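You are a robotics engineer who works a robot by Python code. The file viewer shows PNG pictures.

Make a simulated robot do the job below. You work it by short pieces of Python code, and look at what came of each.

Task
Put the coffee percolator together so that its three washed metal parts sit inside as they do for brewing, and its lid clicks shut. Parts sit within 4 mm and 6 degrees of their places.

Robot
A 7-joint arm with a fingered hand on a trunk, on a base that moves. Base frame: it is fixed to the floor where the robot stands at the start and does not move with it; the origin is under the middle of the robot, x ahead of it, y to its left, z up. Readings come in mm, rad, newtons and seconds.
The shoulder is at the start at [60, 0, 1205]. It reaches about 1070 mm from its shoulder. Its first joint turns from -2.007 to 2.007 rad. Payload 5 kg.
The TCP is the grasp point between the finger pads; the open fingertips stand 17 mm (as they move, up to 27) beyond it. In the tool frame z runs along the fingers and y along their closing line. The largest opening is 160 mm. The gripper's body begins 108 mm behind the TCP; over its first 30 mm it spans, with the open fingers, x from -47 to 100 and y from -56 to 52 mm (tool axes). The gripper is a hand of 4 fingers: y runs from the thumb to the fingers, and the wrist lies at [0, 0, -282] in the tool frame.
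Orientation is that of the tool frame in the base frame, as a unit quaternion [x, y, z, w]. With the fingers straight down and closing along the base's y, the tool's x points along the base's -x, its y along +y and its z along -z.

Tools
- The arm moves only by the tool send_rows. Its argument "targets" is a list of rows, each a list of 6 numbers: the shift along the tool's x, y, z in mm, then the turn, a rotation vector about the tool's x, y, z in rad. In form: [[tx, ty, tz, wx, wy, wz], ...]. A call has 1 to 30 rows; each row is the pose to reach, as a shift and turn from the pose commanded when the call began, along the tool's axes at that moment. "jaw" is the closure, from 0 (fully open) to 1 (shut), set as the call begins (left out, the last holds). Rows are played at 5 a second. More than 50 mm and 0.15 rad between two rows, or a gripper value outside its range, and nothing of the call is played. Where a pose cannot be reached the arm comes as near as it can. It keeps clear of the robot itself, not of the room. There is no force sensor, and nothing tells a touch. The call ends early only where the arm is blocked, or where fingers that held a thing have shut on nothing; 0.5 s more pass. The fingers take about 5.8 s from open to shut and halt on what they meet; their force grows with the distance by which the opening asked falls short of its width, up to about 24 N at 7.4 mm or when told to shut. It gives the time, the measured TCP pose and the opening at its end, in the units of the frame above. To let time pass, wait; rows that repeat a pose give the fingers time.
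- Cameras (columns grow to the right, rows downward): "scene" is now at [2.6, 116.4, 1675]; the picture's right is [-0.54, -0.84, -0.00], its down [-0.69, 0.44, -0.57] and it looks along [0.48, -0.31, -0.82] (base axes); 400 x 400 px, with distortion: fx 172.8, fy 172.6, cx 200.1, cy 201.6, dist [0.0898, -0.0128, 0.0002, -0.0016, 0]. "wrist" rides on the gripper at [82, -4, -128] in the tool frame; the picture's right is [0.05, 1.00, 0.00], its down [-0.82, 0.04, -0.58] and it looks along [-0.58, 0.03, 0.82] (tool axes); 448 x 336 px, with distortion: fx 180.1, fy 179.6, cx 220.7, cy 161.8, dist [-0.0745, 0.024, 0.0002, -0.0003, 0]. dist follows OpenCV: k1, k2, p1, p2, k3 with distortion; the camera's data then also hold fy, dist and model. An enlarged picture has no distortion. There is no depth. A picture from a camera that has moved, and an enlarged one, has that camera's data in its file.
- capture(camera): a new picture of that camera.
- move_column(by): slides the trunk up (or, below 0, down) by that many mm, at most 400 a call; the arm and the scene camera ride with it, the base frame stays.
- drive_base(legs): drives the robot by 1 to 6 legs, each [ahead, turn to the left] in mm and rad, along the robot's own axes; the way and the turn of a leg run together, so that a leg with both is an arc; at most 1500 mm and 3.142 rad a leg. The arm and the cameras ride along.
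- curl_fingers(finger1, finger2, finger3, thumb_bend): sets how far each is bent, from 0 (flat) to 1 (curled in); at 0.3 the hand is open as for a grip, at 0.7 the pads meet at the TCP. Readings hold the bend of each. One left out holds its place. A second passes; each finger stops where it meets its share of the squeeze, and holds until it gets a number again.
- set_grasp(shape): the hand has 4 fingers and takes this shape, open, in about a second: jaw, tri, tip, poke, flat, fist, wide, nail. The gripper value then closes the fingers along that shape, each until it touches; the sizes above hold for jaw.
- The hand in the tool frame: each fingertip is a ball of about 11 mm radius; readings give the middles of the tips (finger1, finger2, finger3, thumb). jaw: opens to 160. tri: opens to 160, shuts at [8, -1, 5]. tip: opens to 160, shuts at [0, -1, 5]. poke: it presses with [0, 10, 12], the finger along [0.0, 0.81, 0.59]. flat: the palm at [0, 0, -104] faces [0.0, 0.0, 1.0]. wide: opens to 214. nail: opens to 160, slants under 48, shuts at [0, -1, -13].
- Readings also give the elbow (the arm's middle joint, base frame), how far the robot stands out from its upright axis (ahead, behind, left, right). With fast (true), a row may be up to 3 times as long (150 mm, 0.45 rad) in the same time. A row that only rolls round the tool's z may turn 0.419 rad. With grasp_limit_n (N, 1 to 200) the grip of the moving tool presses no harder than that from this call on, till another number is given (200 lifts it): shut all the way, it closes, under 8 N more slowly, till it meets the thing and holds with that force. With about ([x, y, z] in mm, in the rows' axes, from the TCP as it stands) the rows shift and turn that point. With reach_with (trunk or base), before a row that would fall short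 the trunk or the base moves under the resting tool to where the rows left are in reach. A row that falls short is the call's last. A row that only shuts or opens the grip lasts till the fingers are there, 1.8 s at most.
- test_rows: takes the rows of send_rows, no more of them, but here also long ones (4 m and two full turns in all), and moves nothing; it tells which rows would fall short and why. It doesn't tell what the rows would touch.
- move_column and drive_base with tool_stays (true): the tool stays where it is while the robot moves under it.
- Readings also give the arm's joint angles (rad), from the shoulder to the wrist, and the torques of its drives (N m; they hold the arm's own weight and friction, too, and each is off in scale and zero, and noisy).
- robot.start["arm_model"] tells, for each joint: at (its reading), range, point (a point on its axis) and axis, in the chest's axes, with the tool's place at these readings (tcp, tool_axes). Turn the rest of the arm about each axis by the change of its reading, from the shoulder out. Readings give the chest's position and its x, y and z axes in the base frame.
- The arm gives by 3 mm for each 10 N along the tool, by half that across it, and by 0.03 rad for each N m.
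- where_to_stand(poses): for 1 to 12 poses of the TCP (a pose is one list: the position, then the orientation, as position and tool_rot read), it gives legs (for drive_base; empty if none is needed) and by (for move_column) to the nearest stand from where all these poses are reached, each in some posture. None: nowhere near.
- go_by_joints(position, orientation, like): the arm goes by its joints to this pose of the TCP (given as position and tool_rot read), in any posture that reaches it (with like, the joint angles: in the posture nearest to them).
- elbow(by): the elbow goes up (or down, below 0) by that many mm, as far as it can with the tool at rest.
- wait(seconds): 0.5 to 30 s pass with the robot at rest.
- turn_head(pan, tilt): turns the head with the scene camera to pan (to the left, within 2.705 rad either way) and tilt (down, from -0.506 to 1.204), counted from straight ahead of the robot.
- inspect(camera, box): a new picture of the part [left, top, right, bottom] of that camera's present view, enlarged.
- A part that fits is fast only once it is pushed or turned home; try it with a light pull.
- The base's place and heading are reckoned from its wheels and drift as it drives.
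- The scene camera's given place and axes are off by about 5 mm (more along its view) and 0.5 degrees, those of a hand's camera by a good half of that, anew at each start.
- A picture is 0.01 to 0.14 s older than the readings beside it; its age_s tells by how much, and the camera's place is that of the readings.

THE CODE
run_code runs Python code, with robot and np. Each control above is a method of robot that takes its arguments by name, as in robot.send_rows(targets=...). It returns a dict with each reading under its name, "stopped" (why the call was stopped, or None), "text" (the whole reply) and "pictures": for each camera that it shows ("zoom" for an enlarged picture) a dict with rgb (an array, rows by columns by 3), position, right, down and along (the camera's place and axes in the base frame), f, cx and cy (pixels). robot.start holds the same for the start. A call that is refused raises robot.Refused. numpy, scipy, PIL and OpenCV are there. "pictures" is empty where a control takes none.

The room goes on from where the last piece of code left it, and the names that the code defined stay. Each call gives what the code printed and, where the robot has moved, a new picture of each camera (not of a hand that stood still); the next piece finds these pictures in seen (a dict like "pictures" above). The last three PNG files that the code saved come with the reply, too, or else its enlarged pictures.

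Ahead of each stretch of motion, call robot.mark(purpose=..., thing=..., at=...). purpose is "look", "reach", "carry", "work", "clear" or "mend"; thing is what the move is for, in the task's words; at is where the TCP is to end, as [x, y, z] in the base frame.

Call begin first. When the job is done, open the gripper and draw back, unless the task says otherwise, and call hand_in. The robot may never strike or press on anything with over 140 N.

Request:
begin()

```text
The code runs in /workdir/runs/start0.
t: 0.0
position: [34.7, -607.8, 1091.8]
tool_rot: [0.0, 1.0, 0.002, 0.0]
gripper_width: 160.0
shape: jaw
bend: [0.3, 0.3, 0.3, 0.3]
fingertips: [[29.6, 89.8, 7.1], [-0.2, 90.0, 6.1], [-30.3, 89.8, 7.8], [-0.1, -92.7, 3.6]]
joint angles: [1.11, 0.674, -0.754, 1.475, 0.082, 1.4, 2.377]
joint torques: [0.0, -28.65, -6.74, -9.26, -0.07, 0.11, -0.02]
elbow: [153.4, -249.8, 1489.2]
trunk travel left (down, up): [-814.0, 176.0]
robot x, y, heading: [-0.6, 0.9, 0.003]
stands out: [302.0, 302.0, 345.0, 716.0]
chest position: [0.0, -0.7, 1205.0]
chest axes: [[1.0, 0.0, 0.0], [0.0, 1.0, 0.0002], [0.0, -0.0002, 1.0]]
head pan, tilt: [-0.569, 0.958]
at 0 s; pictures: scene, wrist
```

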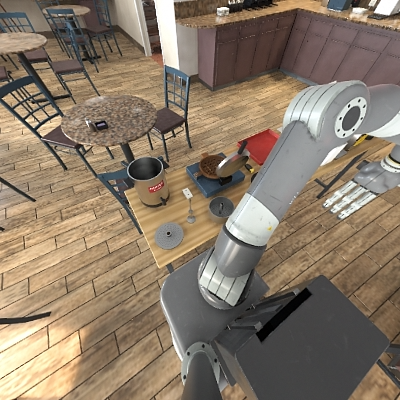

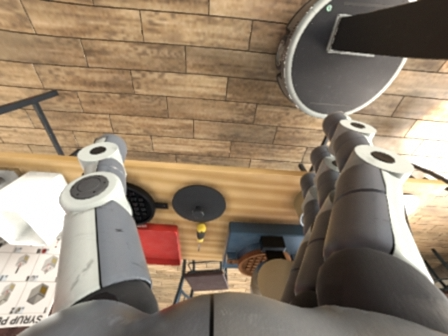

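```python
from PIL import Image
print(robot.start.keys())
print(robot.start['arm_model'])
r=robot.inspect(camera='scene',box=[110,130,270,290])
z=r['pictures']['zoom']
print(r['text']); print({k:v for k,v in z.items() if k!='rgb'}, z['rgb'].shape)
```

```text
dict_keys(['stopped', 'text', 't', 'position', 'tool_rot', 'gripper_width', 'shape', 'bend', 'fingertips', 'joint angles', 'joint torques', 'elbow', 'trunk travel left (down, up)', 'robot x, y, heading', 'stands out', 'chest position', 'chest axes', 'head pan, tilt', 'pictures', 'arm_model'])
{'at': [1.10951, 0.67335, -0.75381, 1.47463, 0.08133, 1.39906, 2.37731], 'range': [[-1.95477, 1.95477], [-0.31416, 2.70526], [-2.56563, 2.56563], [0.03491, 2.56563], [-2.86234, 2.86234], [-2.86234, 2.86234], [-3.00197, 3.00197]], 'point': [[60.0, 0.2, -99.9], [60.0, 0.2, 0.1], [92.2, -64.6, 90.8], [153.2, -248.1, 284.6], [123.8, -375.7, 269.6], [35.4, -606.9, 168.7], [35.4, -607.0, 98.7]], 'axis': [[0.0, -0.0002, -1.0], [0.8955, 0.4451, -0.0001], [0.2776, -0.5584, 0.7818], [0.891, -0.1547, -0.4268], [-0.331, -0.8649, -0.3774], [0.6253, -0.5997, -0.4994], [0.0002, -0.0011, -1.0]], 'slides': [False, False, False, False, False, False, False], 'tcp': [35.4, -607.3, -113.0], 'tool_axes': [[-1.0, -0.0002, -0.0002], [-0.0002, 1.0, -0.0011], [0.0002, -0.0011, -1.0]]}
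2.54 times; it has an f, cx and cy of its own
{'position': array([   2.6,  116.4, 1675. ]), 'right': array([-5.385e-01, -8.426e-01, -1.000e-04]), 'down': array([-0.6895,  0.4407, -0.5748]), 'along': array([ 0.4844, -0.3095, -0.8183]), 'f': 439.7, 'cx': 223.9, 'cy': 179.7, 'age_s': 0.038} (400, 400, 3)
at 0 s; pictures: 002_zoom.png
```

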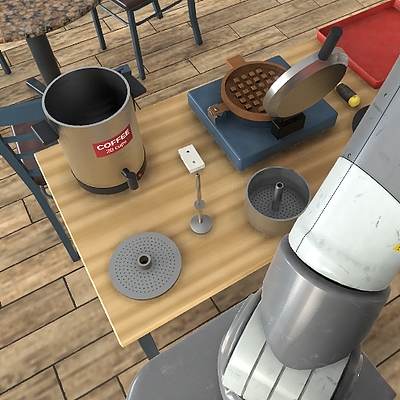

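```python
def zoom(box,name=None,cam='scene',s=2):
    r=robot.inspect(camera=cam,box=box)
    z=r['pictures']['zoom']
    if name:
        im=Image.fromarray(z['rgb']); im=im.resize((im.width*s,im.height*s),Image.LANCZOS); im.save(name+'.png')
    print(name,{k:v for k,v in z.items() if k!='rgb'},z['rgb'].shape)
    return z
zp=zoom([115,145,182,212],'pot')
zs=zoom([150,185,217,252],'stem')
zb=zoom([185,175,252,242],'basket')
```

```text
pot {'position': array([   2.6,  116.4, 1675. ]), 'right': array([-5.385e-01, -8.426e-01, -1.000e-04]), 'down': array([-0.6895,  0.4407, -0.5748]), 'along': array([ 0.4844, -0.3095, -0.8183]), 'f': 1039.2, 'cx': 503.9, 'cy': 337.4, 'age_s': 0.038} (400, 400, 3)
stem {'position': array([   2.6,  116.4, 1675. ]), 'right': array([-5.385e-01, -8.426e-01, -1.000e-04]), 'down': array([-0.6895,  0.4407, -0.5748]), 'along': array([ 0.4844, -0.3095, -0.8183]), 'f': 1038.1, 'cx': 298.3, 'cy': 99.4, 'age_s': 0.038} (400, 400, 3)
basket {'position': array([   2.6,  116.4, 1675. ]), 'right': array([-5.385e-01, -8.426e-01, -1.000e-04]), 'down': array([-0.6895,  0.4407, -0.5748]), 'along': array([ 0.4844, -0.3095, -0.8183]), 'f': 1034.5, 'cx': 90.8, 'cy': 159.1, 'age_s': 0.038} (400, 400, 3)
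at 0 s; pictures: pot.png, stem.png, basket.png
```

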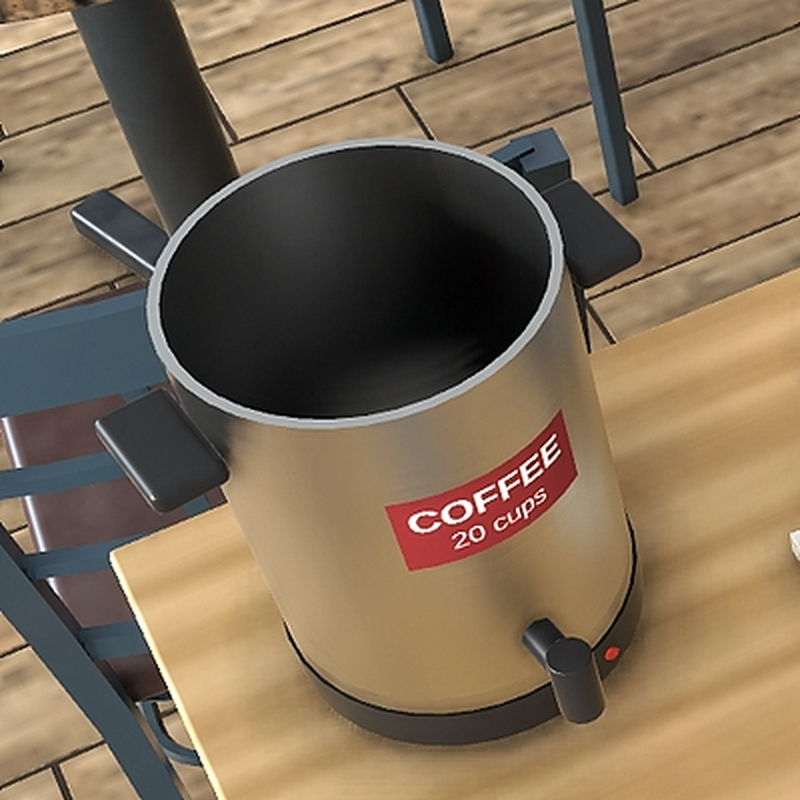

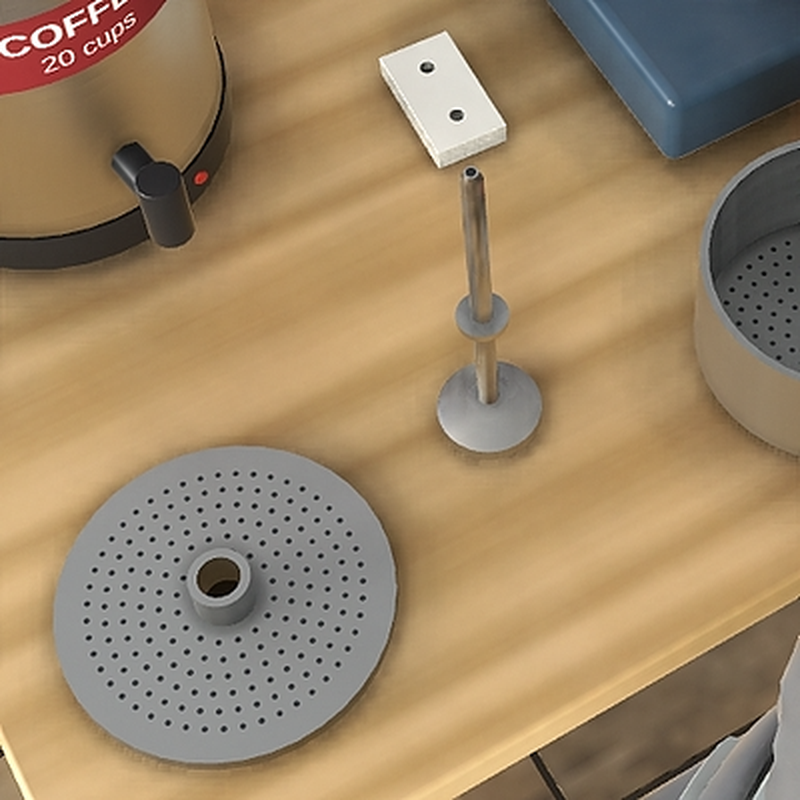

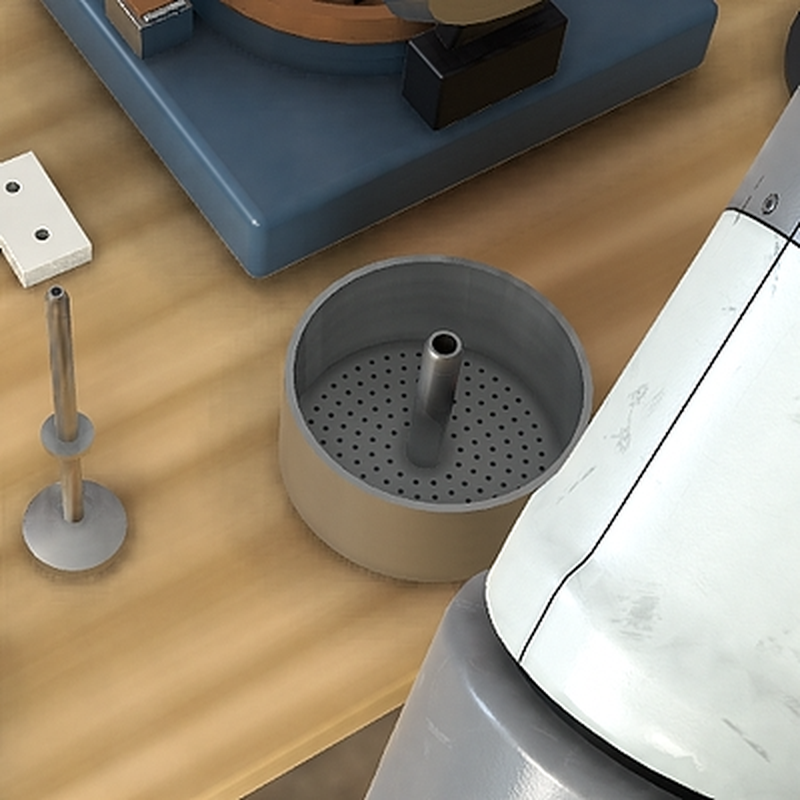

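```python
zw=zoom([150,160,310,280],'w1',cam='wrist')
zw2=zoom([160,175,240,235],'w2',cam='wrist')
zl=zoom([205,140,272,207],'lid')
for c in ['scene','wrist']:
    print({k:v for k,v in robot.start['pictures'][c].items() if k!='rgb'})
```

```text
w1 {'position': array([ -46.2, -613.3, 1220.3]), 'right': array([-0.0521,  0.9987, -0.001 ]), 'down': array([0.8151, 0.0432, 0.5777]), 'along': array([ 0.5769,  0.0293, -0.8162]), 'f': 477.3, 'cx': 197.6, 'cy': 4.9, 'age_s': 0.018} (333, 448, 3)
w2 {'position': array([ -46.2, -613.3, 1220.3]), 'right': array([-0.0521,  0.9987, -0.001 ]), 'down': array([0.8151, 0.0432, 0.5777]), 'along': array([ 0.5769,  0.0293, -0.8162]), 'f': 973.2, 'cx': 338.1, 'cy': -71.6, 'age_s': 0.018} (333, 448, 3)
lid {'position': array([   2.6,  116.4, 1675. ]), 'right': array([-5.385e-01, -8.426e-01, -1.000e-04]), 'down': array([-0.6895,  0.4407, -0.5748]), 'along': array([ 0.4844, -0.3095, -0.8183]), 'f': 1040.4, 'cx': -28.4, 'cy': 367.2, 'age_s': 0.038} (400, 400, 3)
{'position': array([   2.6,  116.4, 1675. ]), 'right': array([-5.385e-01, -8.426e-01, -1.000e-04]), 'down': array([-0.6895,  0.4407, -0.5748]), 'along': array([ 0.4844, -0.3095, -0.8183]), 'f': 172.8, 'cx': 200.1, 'cy': 201.6, 'fy': 172.6, 'dist': array([ 0.0898, -0.0128,  0.0002, -0.0016,  0.    ]), 'model': 'radial', 'age_s': 0.038}
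{'position': array([ -46.2, -613.3, 1220.3]), 'right': array([-0.0521,  0.9987, -0.001 ]), 'down': array([0.8151, 0.0432, 0.5777]), 'along': array([ 0.5769,  0.0293, -0.8162]), 'f': 180.1, 'cx': 220.7, 'cy': 161.8, 'fy': 179.6, 'dist': array([-0.0745,  0.024 ,  0.0002, -0.0003,  0.    ]), 'model': 'radial', 'age_s': 0.018}
at 0 s; pictures: w1.png, w2.png, lid.png
```

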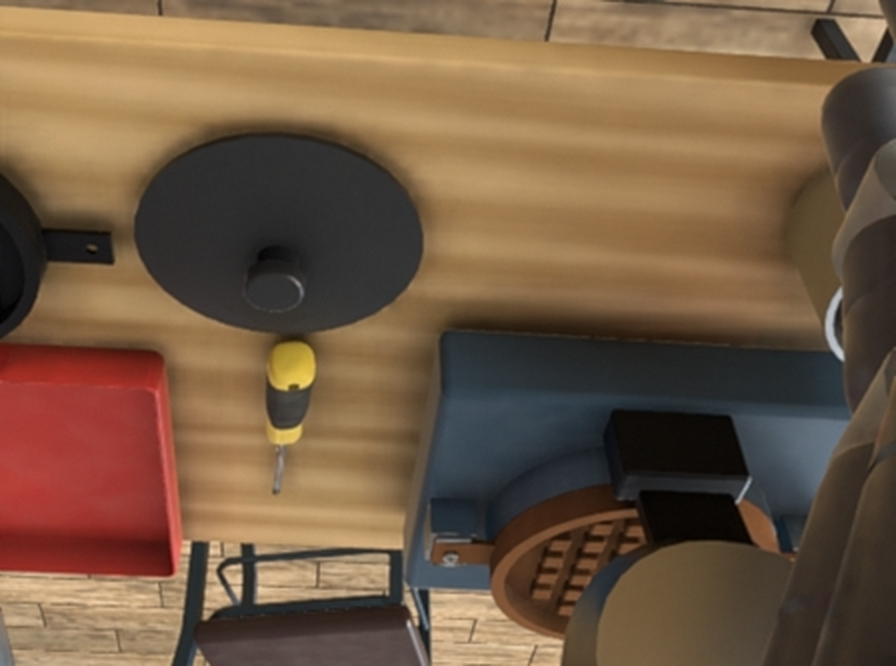

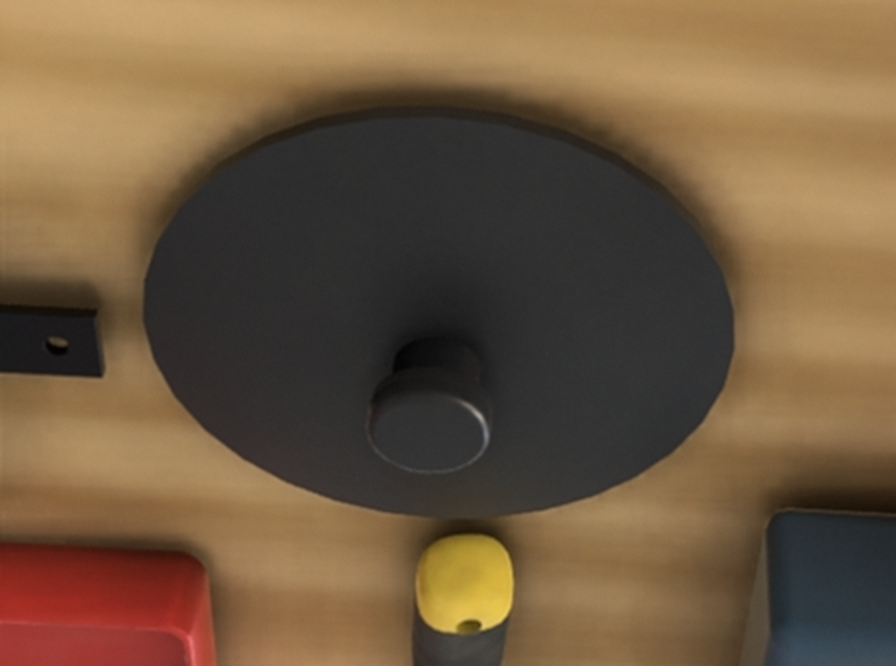

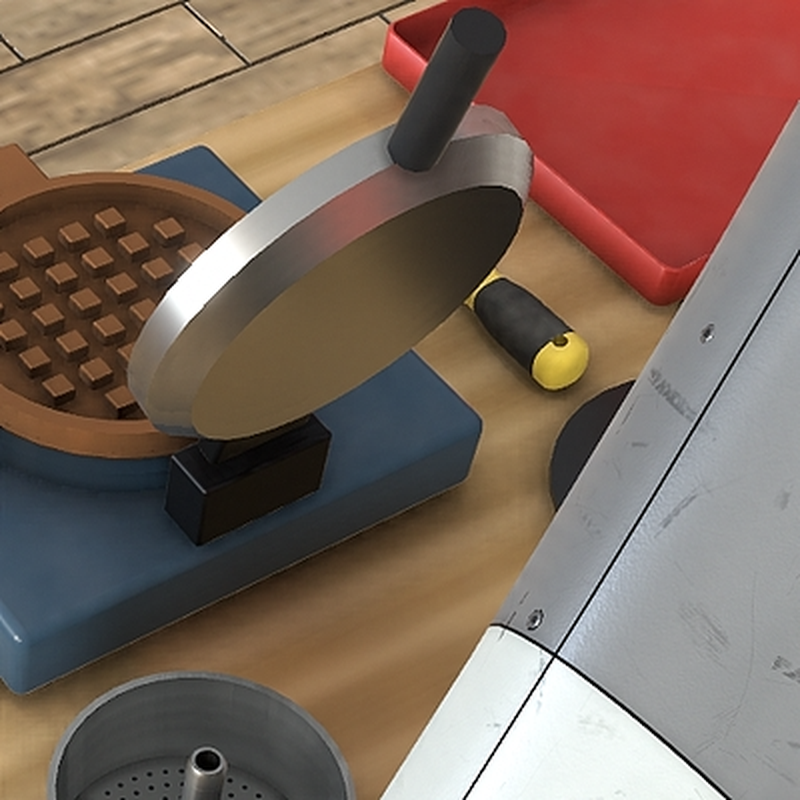

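```python
def ray(z,u,v,s=2):
    u=(u+0.5)/s-0.5; v=(v+0.5)/s-0.5
    if 'dist' in z and z['dist'] is not None:
        import cv2
        K=np.array([[z['f'],0,z['cx']],[0,z.get('fy',z['f']),z['cy']],[0,0,1]])
        x,y=cv2.undistortPointsIter(np.array([[[u,v]]],float),K,np.array(z['dist']),None,None,(3,100,1e-9))[0,0]
    else:
        x=(u-z['cx'])/z['f']; y=(v-z['cy'])/z.get('fy',z['f'])
    d=np.array(z['along'])+x*np.array(z['right'])+y*np.array(z['down'])
    return np.array(z['position'],float),d/np.linalg.norm(d)
def atz(z,u,v,h,s=2):
    o,d=ray(z,u,v,s); return o+d*(h-o[2])/d[2]
def tri(*rays):
    A=np.zeros((3,3));b=np.zeros(3)
    for o,d in rays:
        M=np.eye(3)-np.outer(d,d);A+=M;b+=M@o
    p=np.linalg.solve(A,b)
    return p,[np.linalg.norm(np.cross(p-o,d)) for o,d in rays]
def proj(z,P,s=2):
    P=np.atleast_2d(P)-np.array(z['position'])
    x=P@z['right'];y=P@z['down'];w=P@z['along']
    x=x/w;y=y/w
    if 'dist' in z and z['dist'] is not None:
        k1,k2,p1,p2,k3=z['dist'];r2=x*x+y*y
        f=1+k1*r2+k2*r2**2+k3*r2**3
        x,y=x*f+2*p1*x*y+p2*(r2+2*x*x),y*f+p1*(r2+2*y*y)+2*p2*x*y
    return np.stack([(x*z['f']+z['cx']+.5)*s-.5,(y*z.get('fy',z['f'])+z['cy']+.5)*s-.5],1)
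np.set_printoptions(precision=2,suppress=True)
print(tri(ray(zw2,469,626),ray(zl,561,341)))
print(tri(ray(zw2,775,511),ray(zl,468,479)))
print(tri(ray(zw2,195,553),ray(zl,664,305)))
```

```text
(array([ 546.41, -651.28,  831.81]), [np.float64(3.1284741571443844), np.float64(3.12847415714433)])
(array([ 505.12, -550.58,  812.81]), [np.float64(2.7143154490239616), np.float64(2.714315449023703)])
(array([ 554.2 , -750.19,  802.4 ]), [np.float64(2.510286878264504), np.float64(2.510286878264319)])
at 0 s; pictures: none, as the robot has not moved
```

```python
from scipy.optimize import least_squares
def circ(z,pts,h,s=2):
    P=np.array([atz(z,u,v,h,s)[:2] for u,v in pts])
    r=least_squares(lambda p:np.linalg.norm(P-p[:2],axis=1)-p[2],[*P.mean(0),30])
    return r.x,np.abs(r.fun).max()
T=807
print('spreader',circ(zs,[(54,620),(100,505),(230,446),(350,495),(397,590),(350,705),(220,763),(100,722)],T+5))
print('spr hub top',circ(zs,[(188,578),(219,547),(250,576),(219,607)],T+25), circ(zs,[(197,577),(219,557),(241,577),(219,598)],T+25))
print('stem foot',circ(zs,[(437,408),(489,452),(543,405),(520,368),(455,373)],T+3))
for h in [80,100,120,140]: print('collar',h,circ(zs,[(456,316),(482,339),(509,315),(497,295)],T+h))
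for h in [180,200,220,240,260]: print('top',h,atz(zs,471,172,T+h))
for h in [60,70,80,90]: print('basket rim',h,circ(zb,[(286,385),(330,292),(440,255),(550,300),(592,385),(560,463),(440,513),(330,468)],T+h))
print('basket bot',circ(zb,[(281,470),(300,520),(350,561),(430,582),(470,578)],T))
for h in [70,80,90,100,110]: print('tube',h,circ(zb,[(426,345),(444,329),(462,344),(444,360)],T+h))
for h in [220,240,260,280]: print('pot rim',h,circ(zp,[(146,310),(200,208),(300,152),(390,139),(500,165),(565,250),(520,348),(420,410),(320,429),(210,402)],T+h))
print('pot bot',circ(zp,[(293,665),(340,718),(440,745),(540,722),(625,655),(643,590)],T))
print('lid',circ(zw2,[(144,300),(215,172),(430,115),(640,180),(734,330),(650,465),(450,516),(240,460)],T+15))
for h in [40,50,60]: print('knob',h,circ(zw2,[(368,425),(428,388),(490,428),(430,472)],T+h))
print('table corners',atz(zp,112,550,T),atz(z,122,341,T,1),atz(zs,797,575,T))
```

```text
spreader (array([419.36,  47.83,  76.12]), np.float64(2.741809935783195))
spr hub top (array([420.2 ,  47.01,  13.99]), np.float64(0.3958645597820247)) (array([419.94,  47.18,   9.75]), np.float64(0.07305517154787289))
stem foot (array([ 440.98, -103.2 ,   25.02]), np.float64(0.19713854636238537))
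collar 80 (array([ 443.24, -104.52,   12.08]), np.float64(0.32867458345532263))
collar 100 (array([432.06, -98.92,  11.77]), np.float64(0.3203325889882773))
collar 120 (array([420.87, -93.31,  11.47]), np.float64(0.3119905943965904))
collar 140 (array([409.69, -87.7 ,  11.16]), np.float64(0.30364860017864004))
top 180 [ 449.12 -107.73  987.  ]
top 200 [ 436.14 -101.22 1007.  ]
top 220 [ 423.16  -94.7  1027.  ]
top 240 [ 410.18  -88.19 1047.  ]
top 260 [ 397.2   -81.67 1067.  ]
basket rim 60 (array([ 387.62, -271.99,   71.4 ]), np.float64(1.8766758896960738))
basket rim 70 (array([ 382.86, -267.18,   70.51]), np.float64(1.8534497026824681))
basket rim 80 (array([ 378.09, -262.38,   69.63]), np.float64(1.8302235158605527))
basket rim 90 (array([ 373.32, -257.57,   68.74]), np.float64(1.8069973296893664))
basket bot (array([ 384.21, -266.13,   69.46]), np.float64(0.7119598148463098))
tube 70 (array([ 396.71, -280.62,    8.62]), np.float64(0.18185637448073422))
tube 80 (array([ 391.77, -275.64,    8.51]), np.float64(0.1795774725496777))
tube 90 (array([ 386.83, -270.67,    8.4 ]), np.float64(0.17729857068995614))
tube 100 (array([ 381.89, -265.69,    8.29]), np.float64(0.17501966880967146))
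tube 110 (array([ 376.95, -260.72,    8.18]), np.float64(0.1727407668763874))
pot rim 220 (array([722.3 ,  -2.89,  89.89]), np.float64(1.2308793026039524))
pot rim 240 (array([700.09,   0.79,  87.12]), np.float64(1.192888988613106))
pot rim 260 (array([677.88,   4.47,  84.34]), np.float64(1.154899048626703))
pot rim 280 (array([655.66,   8.15,  81.57]), np.float64(1.1169089366368894))
pot bot (array([711.56,   0.2 ,  92.98]), np.float64(1.5821979335626963))
lid (array([ 415.96, -661.87,   89.49]), np.float64(1.3382061689873126))
knob 40 (array([ 429.96, -662.38,   18.75]), np.float64(0.6520034594423834))
knob 50 (array([ 417.21, -661.07,   18.24]), np.float64(0.6345375215787747))
knob 60 (array([ 404.45, -659.75,   17.74]), np.float64(0.617071583282307))
table corners [842.45 146.64 807.  ] [303.08 156.41 807.  ] [ 292.26 -176.17  807.  ]
at 0 s; pictures: none, as the robot has not moved
```

```python
zh=zoom([315,145,400,230],'hand')
zf=zoom([270,100,420,240],'fing',cam='wrist')
zt=zoom([50,120,170,240],'thumb',cam='wrist')
o,d=ray(zl,478,35)
for y in [-380,-400,-420]: print(o+d*(y-o[1])/d[1])
print('waffle corners',atz(zb,258,278,T),atz(zl,468,479,T))
print('handles',atz(zp,97,425,T+205),atz(zp,160,505,T+205),atz(zp,575,181,T+205),atz(zp,640,250,T+205))
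from scipy.spatial.transform import Rotation as Rot
def Rdown(yaw):
    return Rot.from_euler('z',yaw)*Rot.from_quat([0,1,0,0])
for yaw in [0,np.pi/2,-np.pi/2]:
    q=list(Rdown(yaw).as_quat())
    for ps in ([[441,-103,985],[711,0,1250],[711,0,1000],[384,-267,890],[420,47,825]],[[416,-662,845],[416,-662,900],[711,0,1100]]):
        print(yaw,robot.where_to_stand(poses=[p+q for p in ps])['text'])
```

```text
hand {'position': array([   2.6,  116.4, 1675. ]), 'right': array([-0.54, -0.84, -0.  ]), 'down': array([-0.69,  0.44, -0.57]), 'along': array([ 0.48, -0.31, -0.82]), 'f': 843.4, 'cx': -511.9, 'cy': 265.7, 'age_s': 0.038} (400, 400, 3)
fing {'position': array([ -46.2, -613.3, 1220.3]), 'right': array([-0.05,  1.  , -0.  ]), 'down': array([0.82, 0.04, 0.58]), 'along': array([ 0.58,  0.03, -0.82]), 'f': 402.0, 'cx': -67.9, 'cy': 146.9, 'age_s': 0.018} (333, 448, 3)
thumb {'position': array([ -46.2, -613.3, 1220.3]), 'right': array([-0.05,  1.  , -0.  ]), 'down': array([0.82, 0.04, 0.58]), 'along': array([ 0.58,  0.03, -0.82]), 'f': 471.5, 'cx': 526.9, 'cy': 115.7, 'age_s': 0.018} (333, 448, 3)
[ 428.27 -380.   1214.76]
[ 445.42 -400.   1196.22]
[ 462.57 -420.   1177.68]
waffle corners [ 516.96 -259.07  807.  ] [ 505.9  -552.34  807.  ]
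handles [ 713.85  122.49 1012.  ] [ 656.59  114.94 1012.  ] [ 742.52 -115.74 1012.  ] [ 684.77 -120.51 1012.  ]
0 legs: [[0.0, -1.107], [167.7, 0.0], [0.0, 1.107]]
by: 100.0
0 legs: [[0.0, -1.107], [167.7, 0.0], [0.0, 1.107]]
by: 0.0
1.5707963267948966 legs: [[0.0, -1.107], [167.7, 0.0], [0.0, 1.107]]
by: 100.0
1.5707963267948966 legs: [[0.0, -1.107], [167.7, 0.0], [0.0, 1.107]]
by: 0.0
-1.5707963267948966 legs: [[0.0, -1.107], [167.7, 0.0], [0.0, 1.107]]
by: 100.0
-1.5707963267948966 legs: [[0.0, -1.107], [167.7, 0.0], [0.0, 1.107]]
by: 0.0
at 0 s; pictures: scene, wrist, hand.png, fing.png, thumb.png
```

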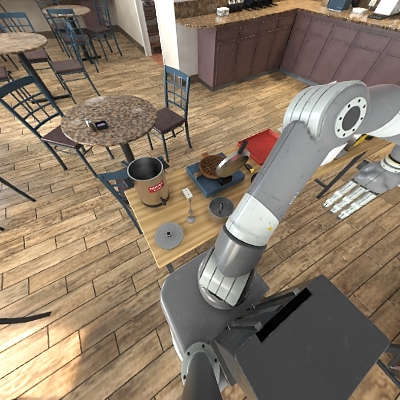

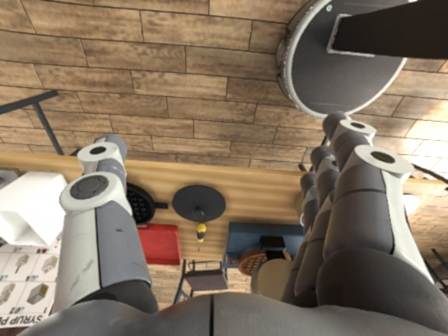

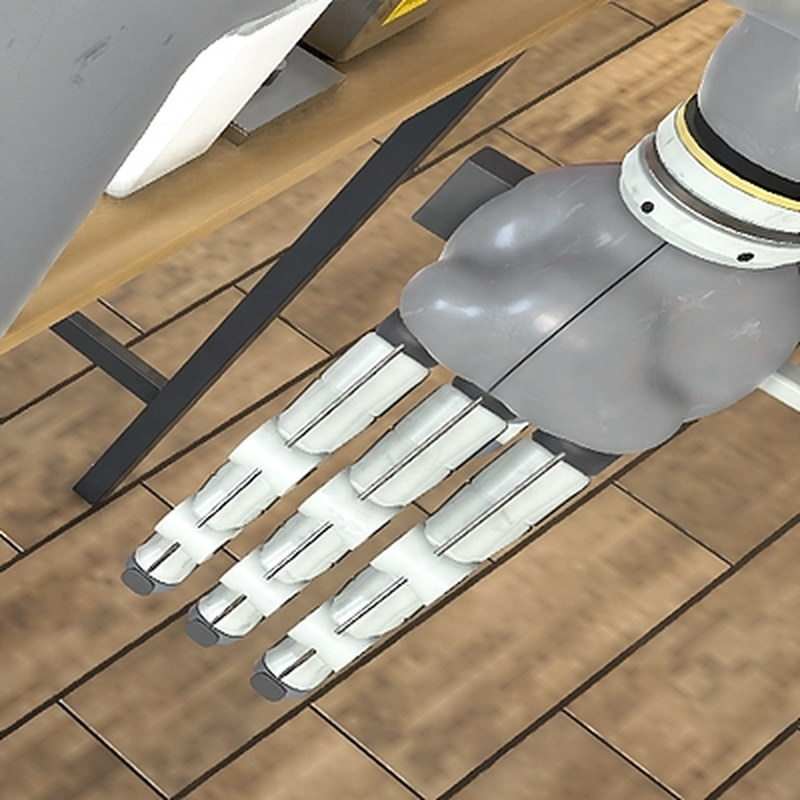

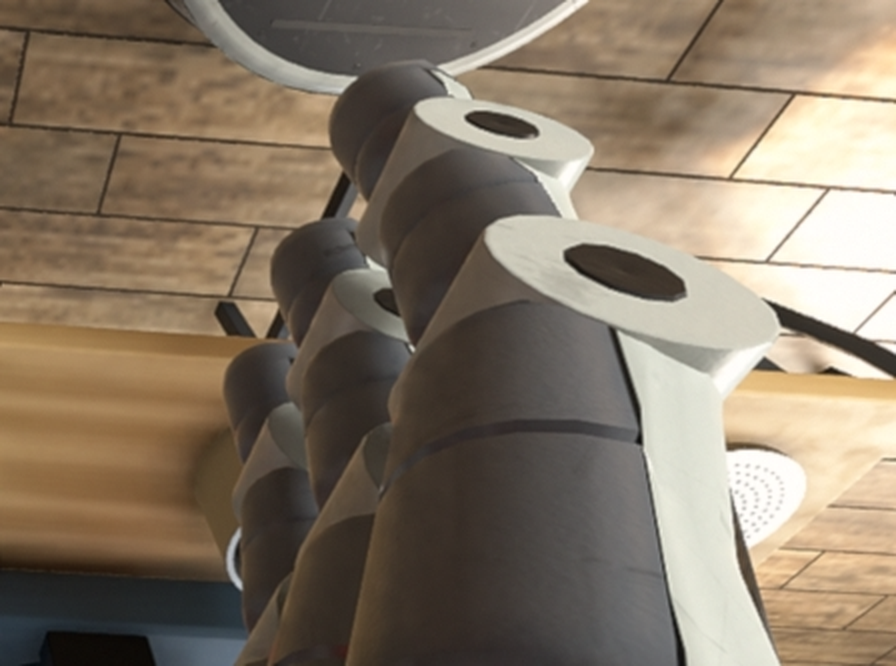

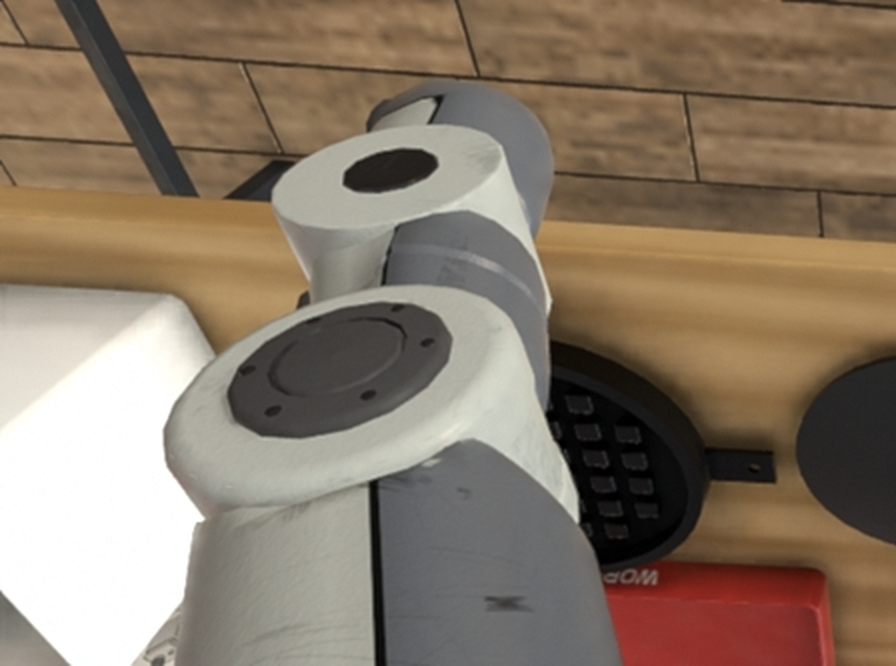

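```python
cmdP=np.array([35.0,-607.8,1092.0]); cmdR=Rdown(0)
def rel(P,R):
    return list(map(float,cmdR.inv().apply(np.array(P,float)-cmdP)))+list(map(float,(cmdR.inv()*R).as_rotvec()))
for yaw in [0,np.pi/2,-np.pi/2]:
    R=Rdown(yaw)
    for ps in ([[441,-103,1100],[441,-103,985],[441,-103,1250],[711,0,1250],[711,0,990]],[[384,-267,890],[420,47,825]],[[416,-662,900],[416,-662,845]]):
        print(yaw,ps,robot.test_rows(targets=[rel(p,R) for p in ps])['text'])
```

```text
0 [[441, -103, 1100], [441, -103, 985], [441, -103, 1250], [711, 0, 1250], [711, 0, 990]] every row is in reach
fingertips at the last pose, as now bent (base frame): [[681.0, 90.0, 983.0], [711.0, 90.0, 983.0], [741.0, 90.0, 983.0], [711.0, -92.0, 986.0]]
0 [[384, -267, 890], [420, 47, 825]] would fall short: row 2 (row 2: the arm would meet the robot's body; short by 21.0 mm and 0.0 rad; another posture of the arm reaches the last pose; with reach_with the robot looks for a place from which the rows are in reach)
fingertips at the last pose, as now bent (base frame): [[390.0, 137.0, 818.0], [420.0, 137.0, 818.0], [450.0, 137.0, 818.0], [420.0, -45.0, 821.0]]
0 [[416, -662, 900], [416, -662, 845]] every row is in reach
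fingertips at the last pose, as now bent (base frame): [[386.0, -572.0, 838.0], [416.0, -572.0, 838.0], [446.0, -572.0, 838.0], [416.0, -754.0, 841.0]]
1.5707963267948966 [[441, -103, 1100], [441, -103, 985], [441, -103, 1250], [711, 0, 1250], [711, 0, 990]] every row is in reach
fingertips at the last pose, as now bent (base frame): [[621.0, -30.0, 983.0], [621.0, 0.0, 983.0], [621.0, 30.0, 983.0], [803.0, 0.0, 986.0]]
1.5707963267948966 [[384, -267, 890], [420, 47, 825]] every row is in reach
fingertips at the last pose, as now bent (base frame): [[330.0, 17.0, 818.0], [330.0, 47.0, 818.0], [330.0, 77.0, 818.0], [512.0, 47.0, 821.0]]
1.5707963267948966 [[416, -662, 900], [416, -662, 845]] every row is in reach
fingertips at the last pose, as now bent (base frame): [[326.0, -692.0, 838.0], [326.0, -662.0, 838.0], [326.0, -632.0, 838.0], [508.0, -662.0, 841.0]]
-1.5707963267948966 [[441, -103, 1100], [441, -103, 985], [441, -103, 1250], [711, 0, 1250], [711, 0, 990]] would fall short: row 1, 2, 3, 4, 5 (row 1: joint 6, 7 at its end (1 is at the shoulder); short by 91.0 mm and 0.227 rad; another posture of the arm reaches the last pose; with reach_with the robot looks for a place from which the rows are in reach)
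fingertips at the last pose, as now bent (base frame): [[801.0, 30.0, 983.0], [801.0, 0.0, 983.0], [801.0, -30.0, 983.0], [619.0, 0.0, 986.0]]
-1.5707963267948966 [[384, -267, 890], [420, 47, 825]] would fall short: row 1, 2 (row 1: the arm would meet the robot's body; short by 90.0 mm and 0.262 rad; another posture of the arm reaches the last pose; with reach_with the robot looks for a place from which the rows are in reach)
fingertips at the last pose, as now bent (base frame): [[510.0, 77.0, 818.0], [510.0, 47.0, 818.0], [510.0, 17.0, 818.0], [328.0, 47.0, 821.0]]
-1.5707963267948966 [[416, -662, 900], [416, -662, 845]] would fall short: row 1, 2 (row 1: the arm would meet the robot's body; short by 132.0 mm and 0.489 rad; another posture of the arm reaches the last pose; with reach_with the robot looks for a place from which the rows are in reach)
fingertips at the last pose, as now bent (base frame): [[506.0, -632.0, 838.0], [506.0, -662.0, 838.0], [506.0, -692.0, 838.0], [324.0, -662.0, 841.0]]
at 0 s; pictures: scene, wrist
```

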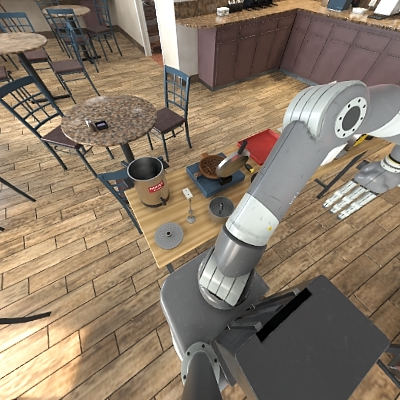

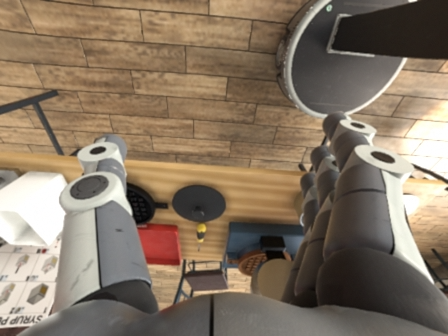

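```python
from scipy.spatial.transform import Slerp
import cv2
def plan(wps,R=None,vmax=42,acc=14,rad=60,rspan=(0,1),vend=None):
    pts=[cmdP.copy()]+[np.array(p,float) for p in wps]
    dense=[pts[0]]
    for i in range(1,len(pts)-1):
        a,b,c=pts[i-1],pts[i],pts[i+1]
        la,lc=np.linalg.norm(a-b),np.linalg.norm(c-b)
        rr=rad[i-1] if hasattr(rad,'__len__') else rad
        p0=b+(a-b)/la*min(rr,la*(0.5 if i>1 else 0.9)); p2=b+(c-b)/lc*min(rr,lc*(0.5 if i<len(pts)-2 else 0.9))
        for t in np.linspace(0,1,20): dense.append((1-t)**2*p0+2*t*(1-t)*b+t*t*p2)
    dense.append(pts[-1]); dense=np.array(dense)
    s=np.r_[0,np.cumsum(np.linalg.norm(np.diff(dense,axis=0),axis=1)+1e-9)]; L=s[-1]
    if R is None: R=cmdR
    sl=Slerp([0,1],Rot.concatenate([cmdR,R]))
    n=1
    while True:
        k=np.arange(n); v=np.minimum(vmax,np.minimum((k+1)*acc,(n-k)*acc)).astype(float)
        if v.sum()>=L:
            f=np.cumsum(v)/v.sum()
            fr=np.clip((f-rspan[0])/(rspan[1]-rspan[0]),0,1)
            if np.diff(np.r_[0,fr]).max()*(cmdR.inv()*R).magnitude()<0.14: break
        n+=1
    return [(np.array([np.interp(x*L,s,dense[:,j]) for j in range(3)]),sl(float(y))) for x,y in zip(f,fr)]
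LOG=[]
def show(r):
    for k in ['stopped','t','position','tool_rot','gripper_width','fingertips','joint angles','joint torques','elbow','chest position']:
        if k in r: print(' ',k,r[k])
def play(ps,test=False,quiet=False,**kw):
    global cmdP,cmdR
    for i in range(0,len(ps),30):
        ch=ps[i:i+30]; rows=[rel(p,R) for p,R in ch]
        if test:
            t=robot.test_rows(targets=rows)['text']; print(len(ps),t); return t.startswith('every row')
        r=robot.send_rows(targets=rows,**kw)
        cmdP,cmdR=ch[-1][0].copy(),ch[-1][1]
        LOG.append((cmdP.copy(),cmdR,{k:v for k,v in r.items() if k!='pictures'}))
        if r['stopped']:
            print('STOPPED',r['text']); break
    if not quiet: print('cmd',cmdP); show(r)
    return r
def jw(w): return float(1-w/160)
R90=Rdown(np.pi/2)
ps=plan([[250,-325,1100],[441,-103,1062]],R90,rad=150)
if play(ps,test=True):
    robot.mark(purpose='reach',thing='pump stem',at=[441,-103,985])
    r=play(ps,jaw=jw(42))
```

```text
18 every row is in reach
fingertips at the last pose, as now bent (base frame): [[351.0, -133.0, 1055.0], [351.0, -103.0, 1055.0], [351.0, -73.0, 1055.0], [533.0, -103.0, 1058.0]]
cmd [ 441. -103. 1062.]
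  stopped None
  t 4.1
  position [441.5, -100.7, 1061.8]
  tool_rot [-0.706, 0.708, 0.001, -0.002]
  gripper_width 41.0
  fingertips [[30.0, 32.4, 7.1], [0.2, 32.5, 6.7], [-30.1, 31.6, 7.1], [-0.1, -33.6, 3.8]]
  joint angles [0.021, 0.119, -0.246, 2.215, -0.218, 0.951, 2.602]
  joint torques [0.45, -17.26, -0.95, -8.32, -0.05, 0.03, -0.09]
  elbow [142.3, -11.8, 1585.6]
  chest position [0.2, -0.6, 1205.0]
at 4 s; pictures: scene, wrist
```

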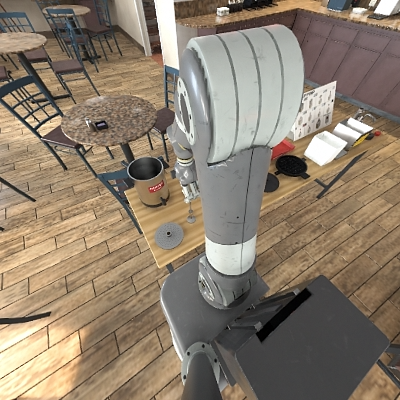

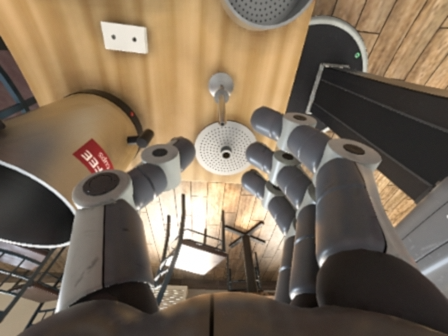

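```python
np.set_printoptions(precision=4,suppress=True)
print(r['text'])
A1=zoom([183,68,259,130],'a1',cam='wrist')
A2=zoom([183,118,265,180],'a2',cam='wrist')
A3=zoom([155,160,222,227],'a3')
A4=zoom([0,80,170,255],None,cam='wrist')
A5=zoom([88,10,164,66],None,cam='wrist')
A6=zoom([215,0,325,60],None,cam='wrist')
A7=zoom([130,95,330,215],None,cam='wrist')
Aw=seen['wrist']
```

```text
t: 4.1
position: [441.5, -100.7, 1061.8]
tool_rot: [-0.706, 0.708, 0.001, -0.002]
gripper_width: 41.0
shape: jaw
bend: [0.59, 0.59, 0.59, 0.6]
fingertips: [[30.0, 32.4, 7.1], [0.2, 32.5, 6.7], [-30.1, 31.6, 7.1], [-0.1, -33.6, 3.8]]
joint angles: [0.021, 0.119, -0.246, 2.215, -0.218, 0.951, 2.602]
joint torques: [0.45, -17.26, -0.95, -8.32, -0.05, 0.03, -0.09]
elbow: [142.3, -11.8, 1585.6]
joints allow a turn about the tool's z of: [0.349, -5.585]
trunk travel left (down, up): [-814.0, 176.0]
robot x, y, heading: [-0.6, 0.9, 0.003]
stands out: [527.0, 302.0, 345.0, 345.0]
chest position: [0.2, -0.6, 1205.0]
chest axes: [[1.0, 0.0, -0.0002], [0.0, 1.0, 0.0001], [0.0002, -0.0001, 1.0]]
head pan, tilt: [-0.569, 0.958]
a1 {'position': array([ 445.7, -183.5, 1188.6]), 'right': array([-0.9989, -0.0474,  0.0029]), 'down': array([-0.037 ,  0.8166,  0.576 ]), 'along': array([-0.0297,  0.5752, -0.8174]), 'f': 932.6, 'cx': 222.1, 'cy': 498.4, 'age_s': 0.025} (333, 448, 3)
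a2 {'position': array([ 445.7, -183.5, 1188.6]), 'right': array([-0.9989, -0.0474,  0.0029]), 'down': array([-0.037 ,  0.8166,  0.576 ]), 'along': array([-0.0297,  0.5752, -0.8174]), 'f': 956.6, 'cx': 206.1, 'cy': 235.3, 'age_s': 0.025} (333, 448, 3)
a3 {'position': array([   2.9,  116.5, 1675. ]), 'right': array([-0.5385, -0.8426,  0.0001]), 'down': array([-0.6896,  0.4406, -0.5747]), 'along': array([ 0.4843, -0.3095, -0.8183]), 'f': 1034.5, 'cx': 268.5, 'cy': 248.0, 'age_s': 0.044} (400, 400, 3)
None {'position': array([ 445.7, -183.5, 1188.6]), 'right': array([-0.9989, -0.0474,  0.0029]), 'down': array([-0.037 ,  0.8166,  0.576 ]), 'along': array([-0.0297,  0.5752, -0.8174]), 'f': 323.3, 'cx': 449.2, 'cy': 155.7, 'age_s': 0.025} (333, 448, 3)
None {'position': array([ 445.7, -183.5, 1188.6]), 'right': array([-0.9989, -0.0474,  0.0029]), 'down': array([-0.037 ,  0.8166,  0.576 ]), 'along': array([-0.0297,  0.5752, -0.8174]), 'f': 953.8, 'cx': 750.5, 'cy': 855.3, 'age_s': 0.025} (333, 448, 3)
None {'position': array([ 445.7, -183.5, 1188.6]), 'right': array([-0.9989, -0.0474,  0.0029]), 'down': array([-0.037 ,  0.8166,  0.576 ]), 'along': array([-0.0297,  0.5752, -0.8174]), 'f': 692.2, 'cx': 22.5, 'cy': 697.8, 'age_s': 0.025} (333, 448, 3)
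None {'position': array([ 445.7, -183.5, 1188.6]), 'right': array([-0.9989, -0.0474,  0.0029]), 'down': array([-0.037 ,  0.8166,  0.576 ]), 'along': array([-0.0297,  0.5752, -0.8174]), 'f': 391.1, 'cx': 202.1, 'cy': 181.8, 'age_s': 0.025} (333, 448, 3)
at 4 s; pictures: a1.png, a2.png, a3.png
```

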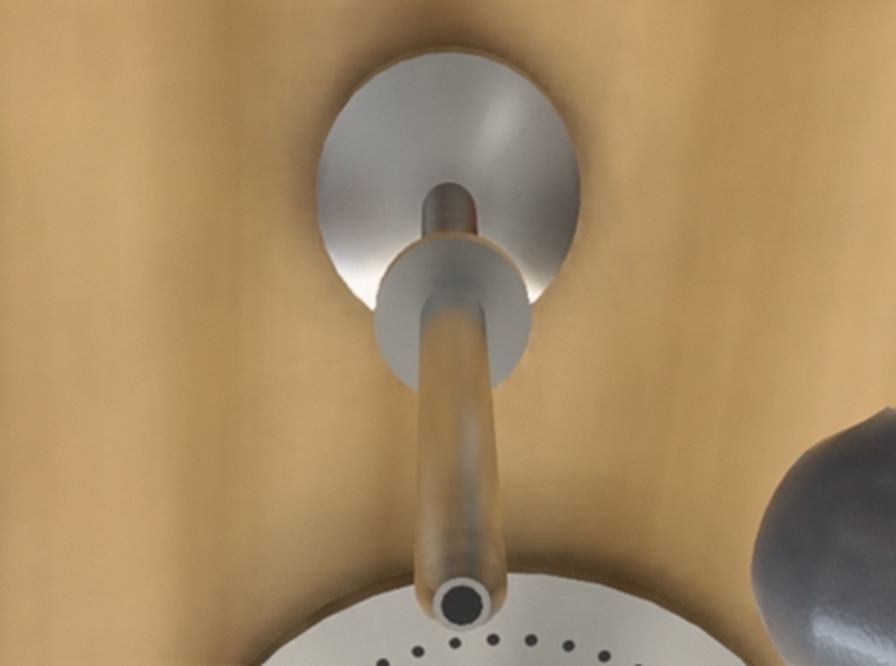

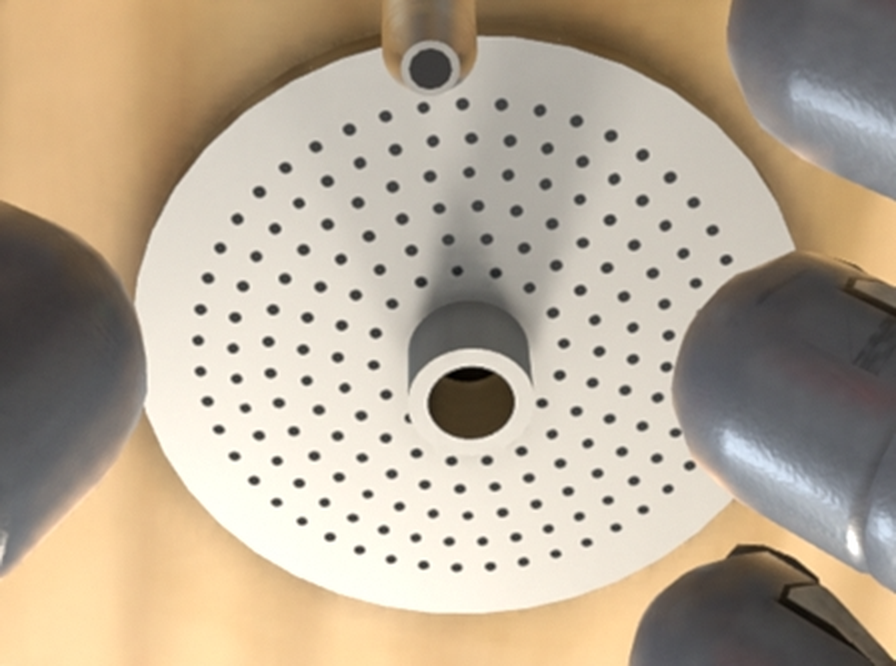

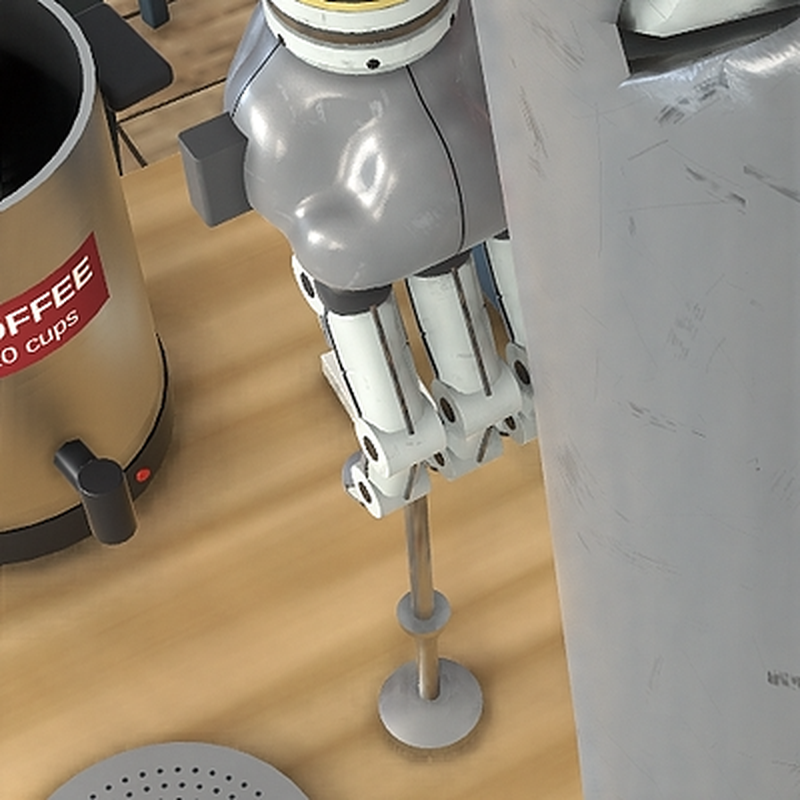

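```python
np.set_printoptions(precision=2,suppress=True)
print('stem top',tri(ray(A1,461.5,605.5),ray(zs,471,172)))
print('collar',tri(ray(A1,452.5,320),ray(zs,482.5,315)))
print('foot',tri(ray(A1,448.5,200),ray(zs,490,406)))
print('hub',tri(ray(A2,471,403),ray(zs,219,577)))
def save(z,name,s=2,circles=(),pts=(),gain=1):
    im=np.array(Image.fromarray(z['rgb']).resize((z['rgb'].shape[1]*s,z['rgb'].shape[0]*s),Image.LANCZOS))
    if gain!=1: im=(255*(im/255.)**(1/gain)).astype(np.uint8)
    for c in circles:
        for u,v in proj(z,c,s):
            if abs(u)<5000 and abs(v)<5000: cv2.circle(im,(int(round(u)),int(round(v))),1,(0,255,0),-1)
    for u,v in pts: cv2.circle(im,(int(round(u)),int(round(v))),1,(255,0,0),-1)
    Image.fromarray(im).save(name+'.png')
def ring(c,r,n=(0,0,1),N=72):
    n=np.array(n,float);n/=np.linalg.norm(n);a=np.cross([0,1,0],n);a/=np.linalg.norm(a);b=np.cross(n,a)
    t=np.linspace(0,2*np.pi,N,endpoint=False)
    return np.array(c)+r*(np.outer(np.cos(t),a)+np.outer(np.sin(t),b))
def tips(r):
    return np.array(r['position'])+Rot.from_quat(r['tool_rot']).apply(r['fingertips'])
def balls(z,r): return [ring(t,11,t-z['position'],40) for t in tips(r)]
save(A7,'a7',circles=balls(A7,r)); save(A4,'a4'); save(A5,'a5')
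for rr,zz in ((robot.start,zw),(r,A1)):
    Rt=Rot.from_quat(rr['tool_rot']).inv()
    with np.printoptions(precision=4): print(Rt.apply(zz['position']-rr['position']),Rt.apply(zz['right']),Rt.apply(zz['along']))
```

```text
stem top (array([ 439.6 , -103.05, 1001.54]), [np.float64(0.09016051715633941), np.float64(0.09016051715627565)])
collar (array([ 439.98, -103.08,  892.84]), [np.float64(0.2451163444759671), np.float64(0.24511634447593733)])
foot (array([ 440.2 , -103.04,  810.85]), [np.float64(0.23539161718237603), np.float64(0.23539161718248028)])
hub (array([420.29,  47.46, 832.65]), [np.float64(0.5770632052458565), np.float64(0.5770632052459508)])
[  80.9     -4.986 -128.521] [0.0521 0.9987 0.005 ] [-0.5769  0.026   0.8163]
[  82.9678   -3.8966 -126.6999] [0.0502 0.9988 0.0014] [-0.5763  0.0279  0.8167]
at 4 s; pictures: a7.png, a4.png, a5.png
```

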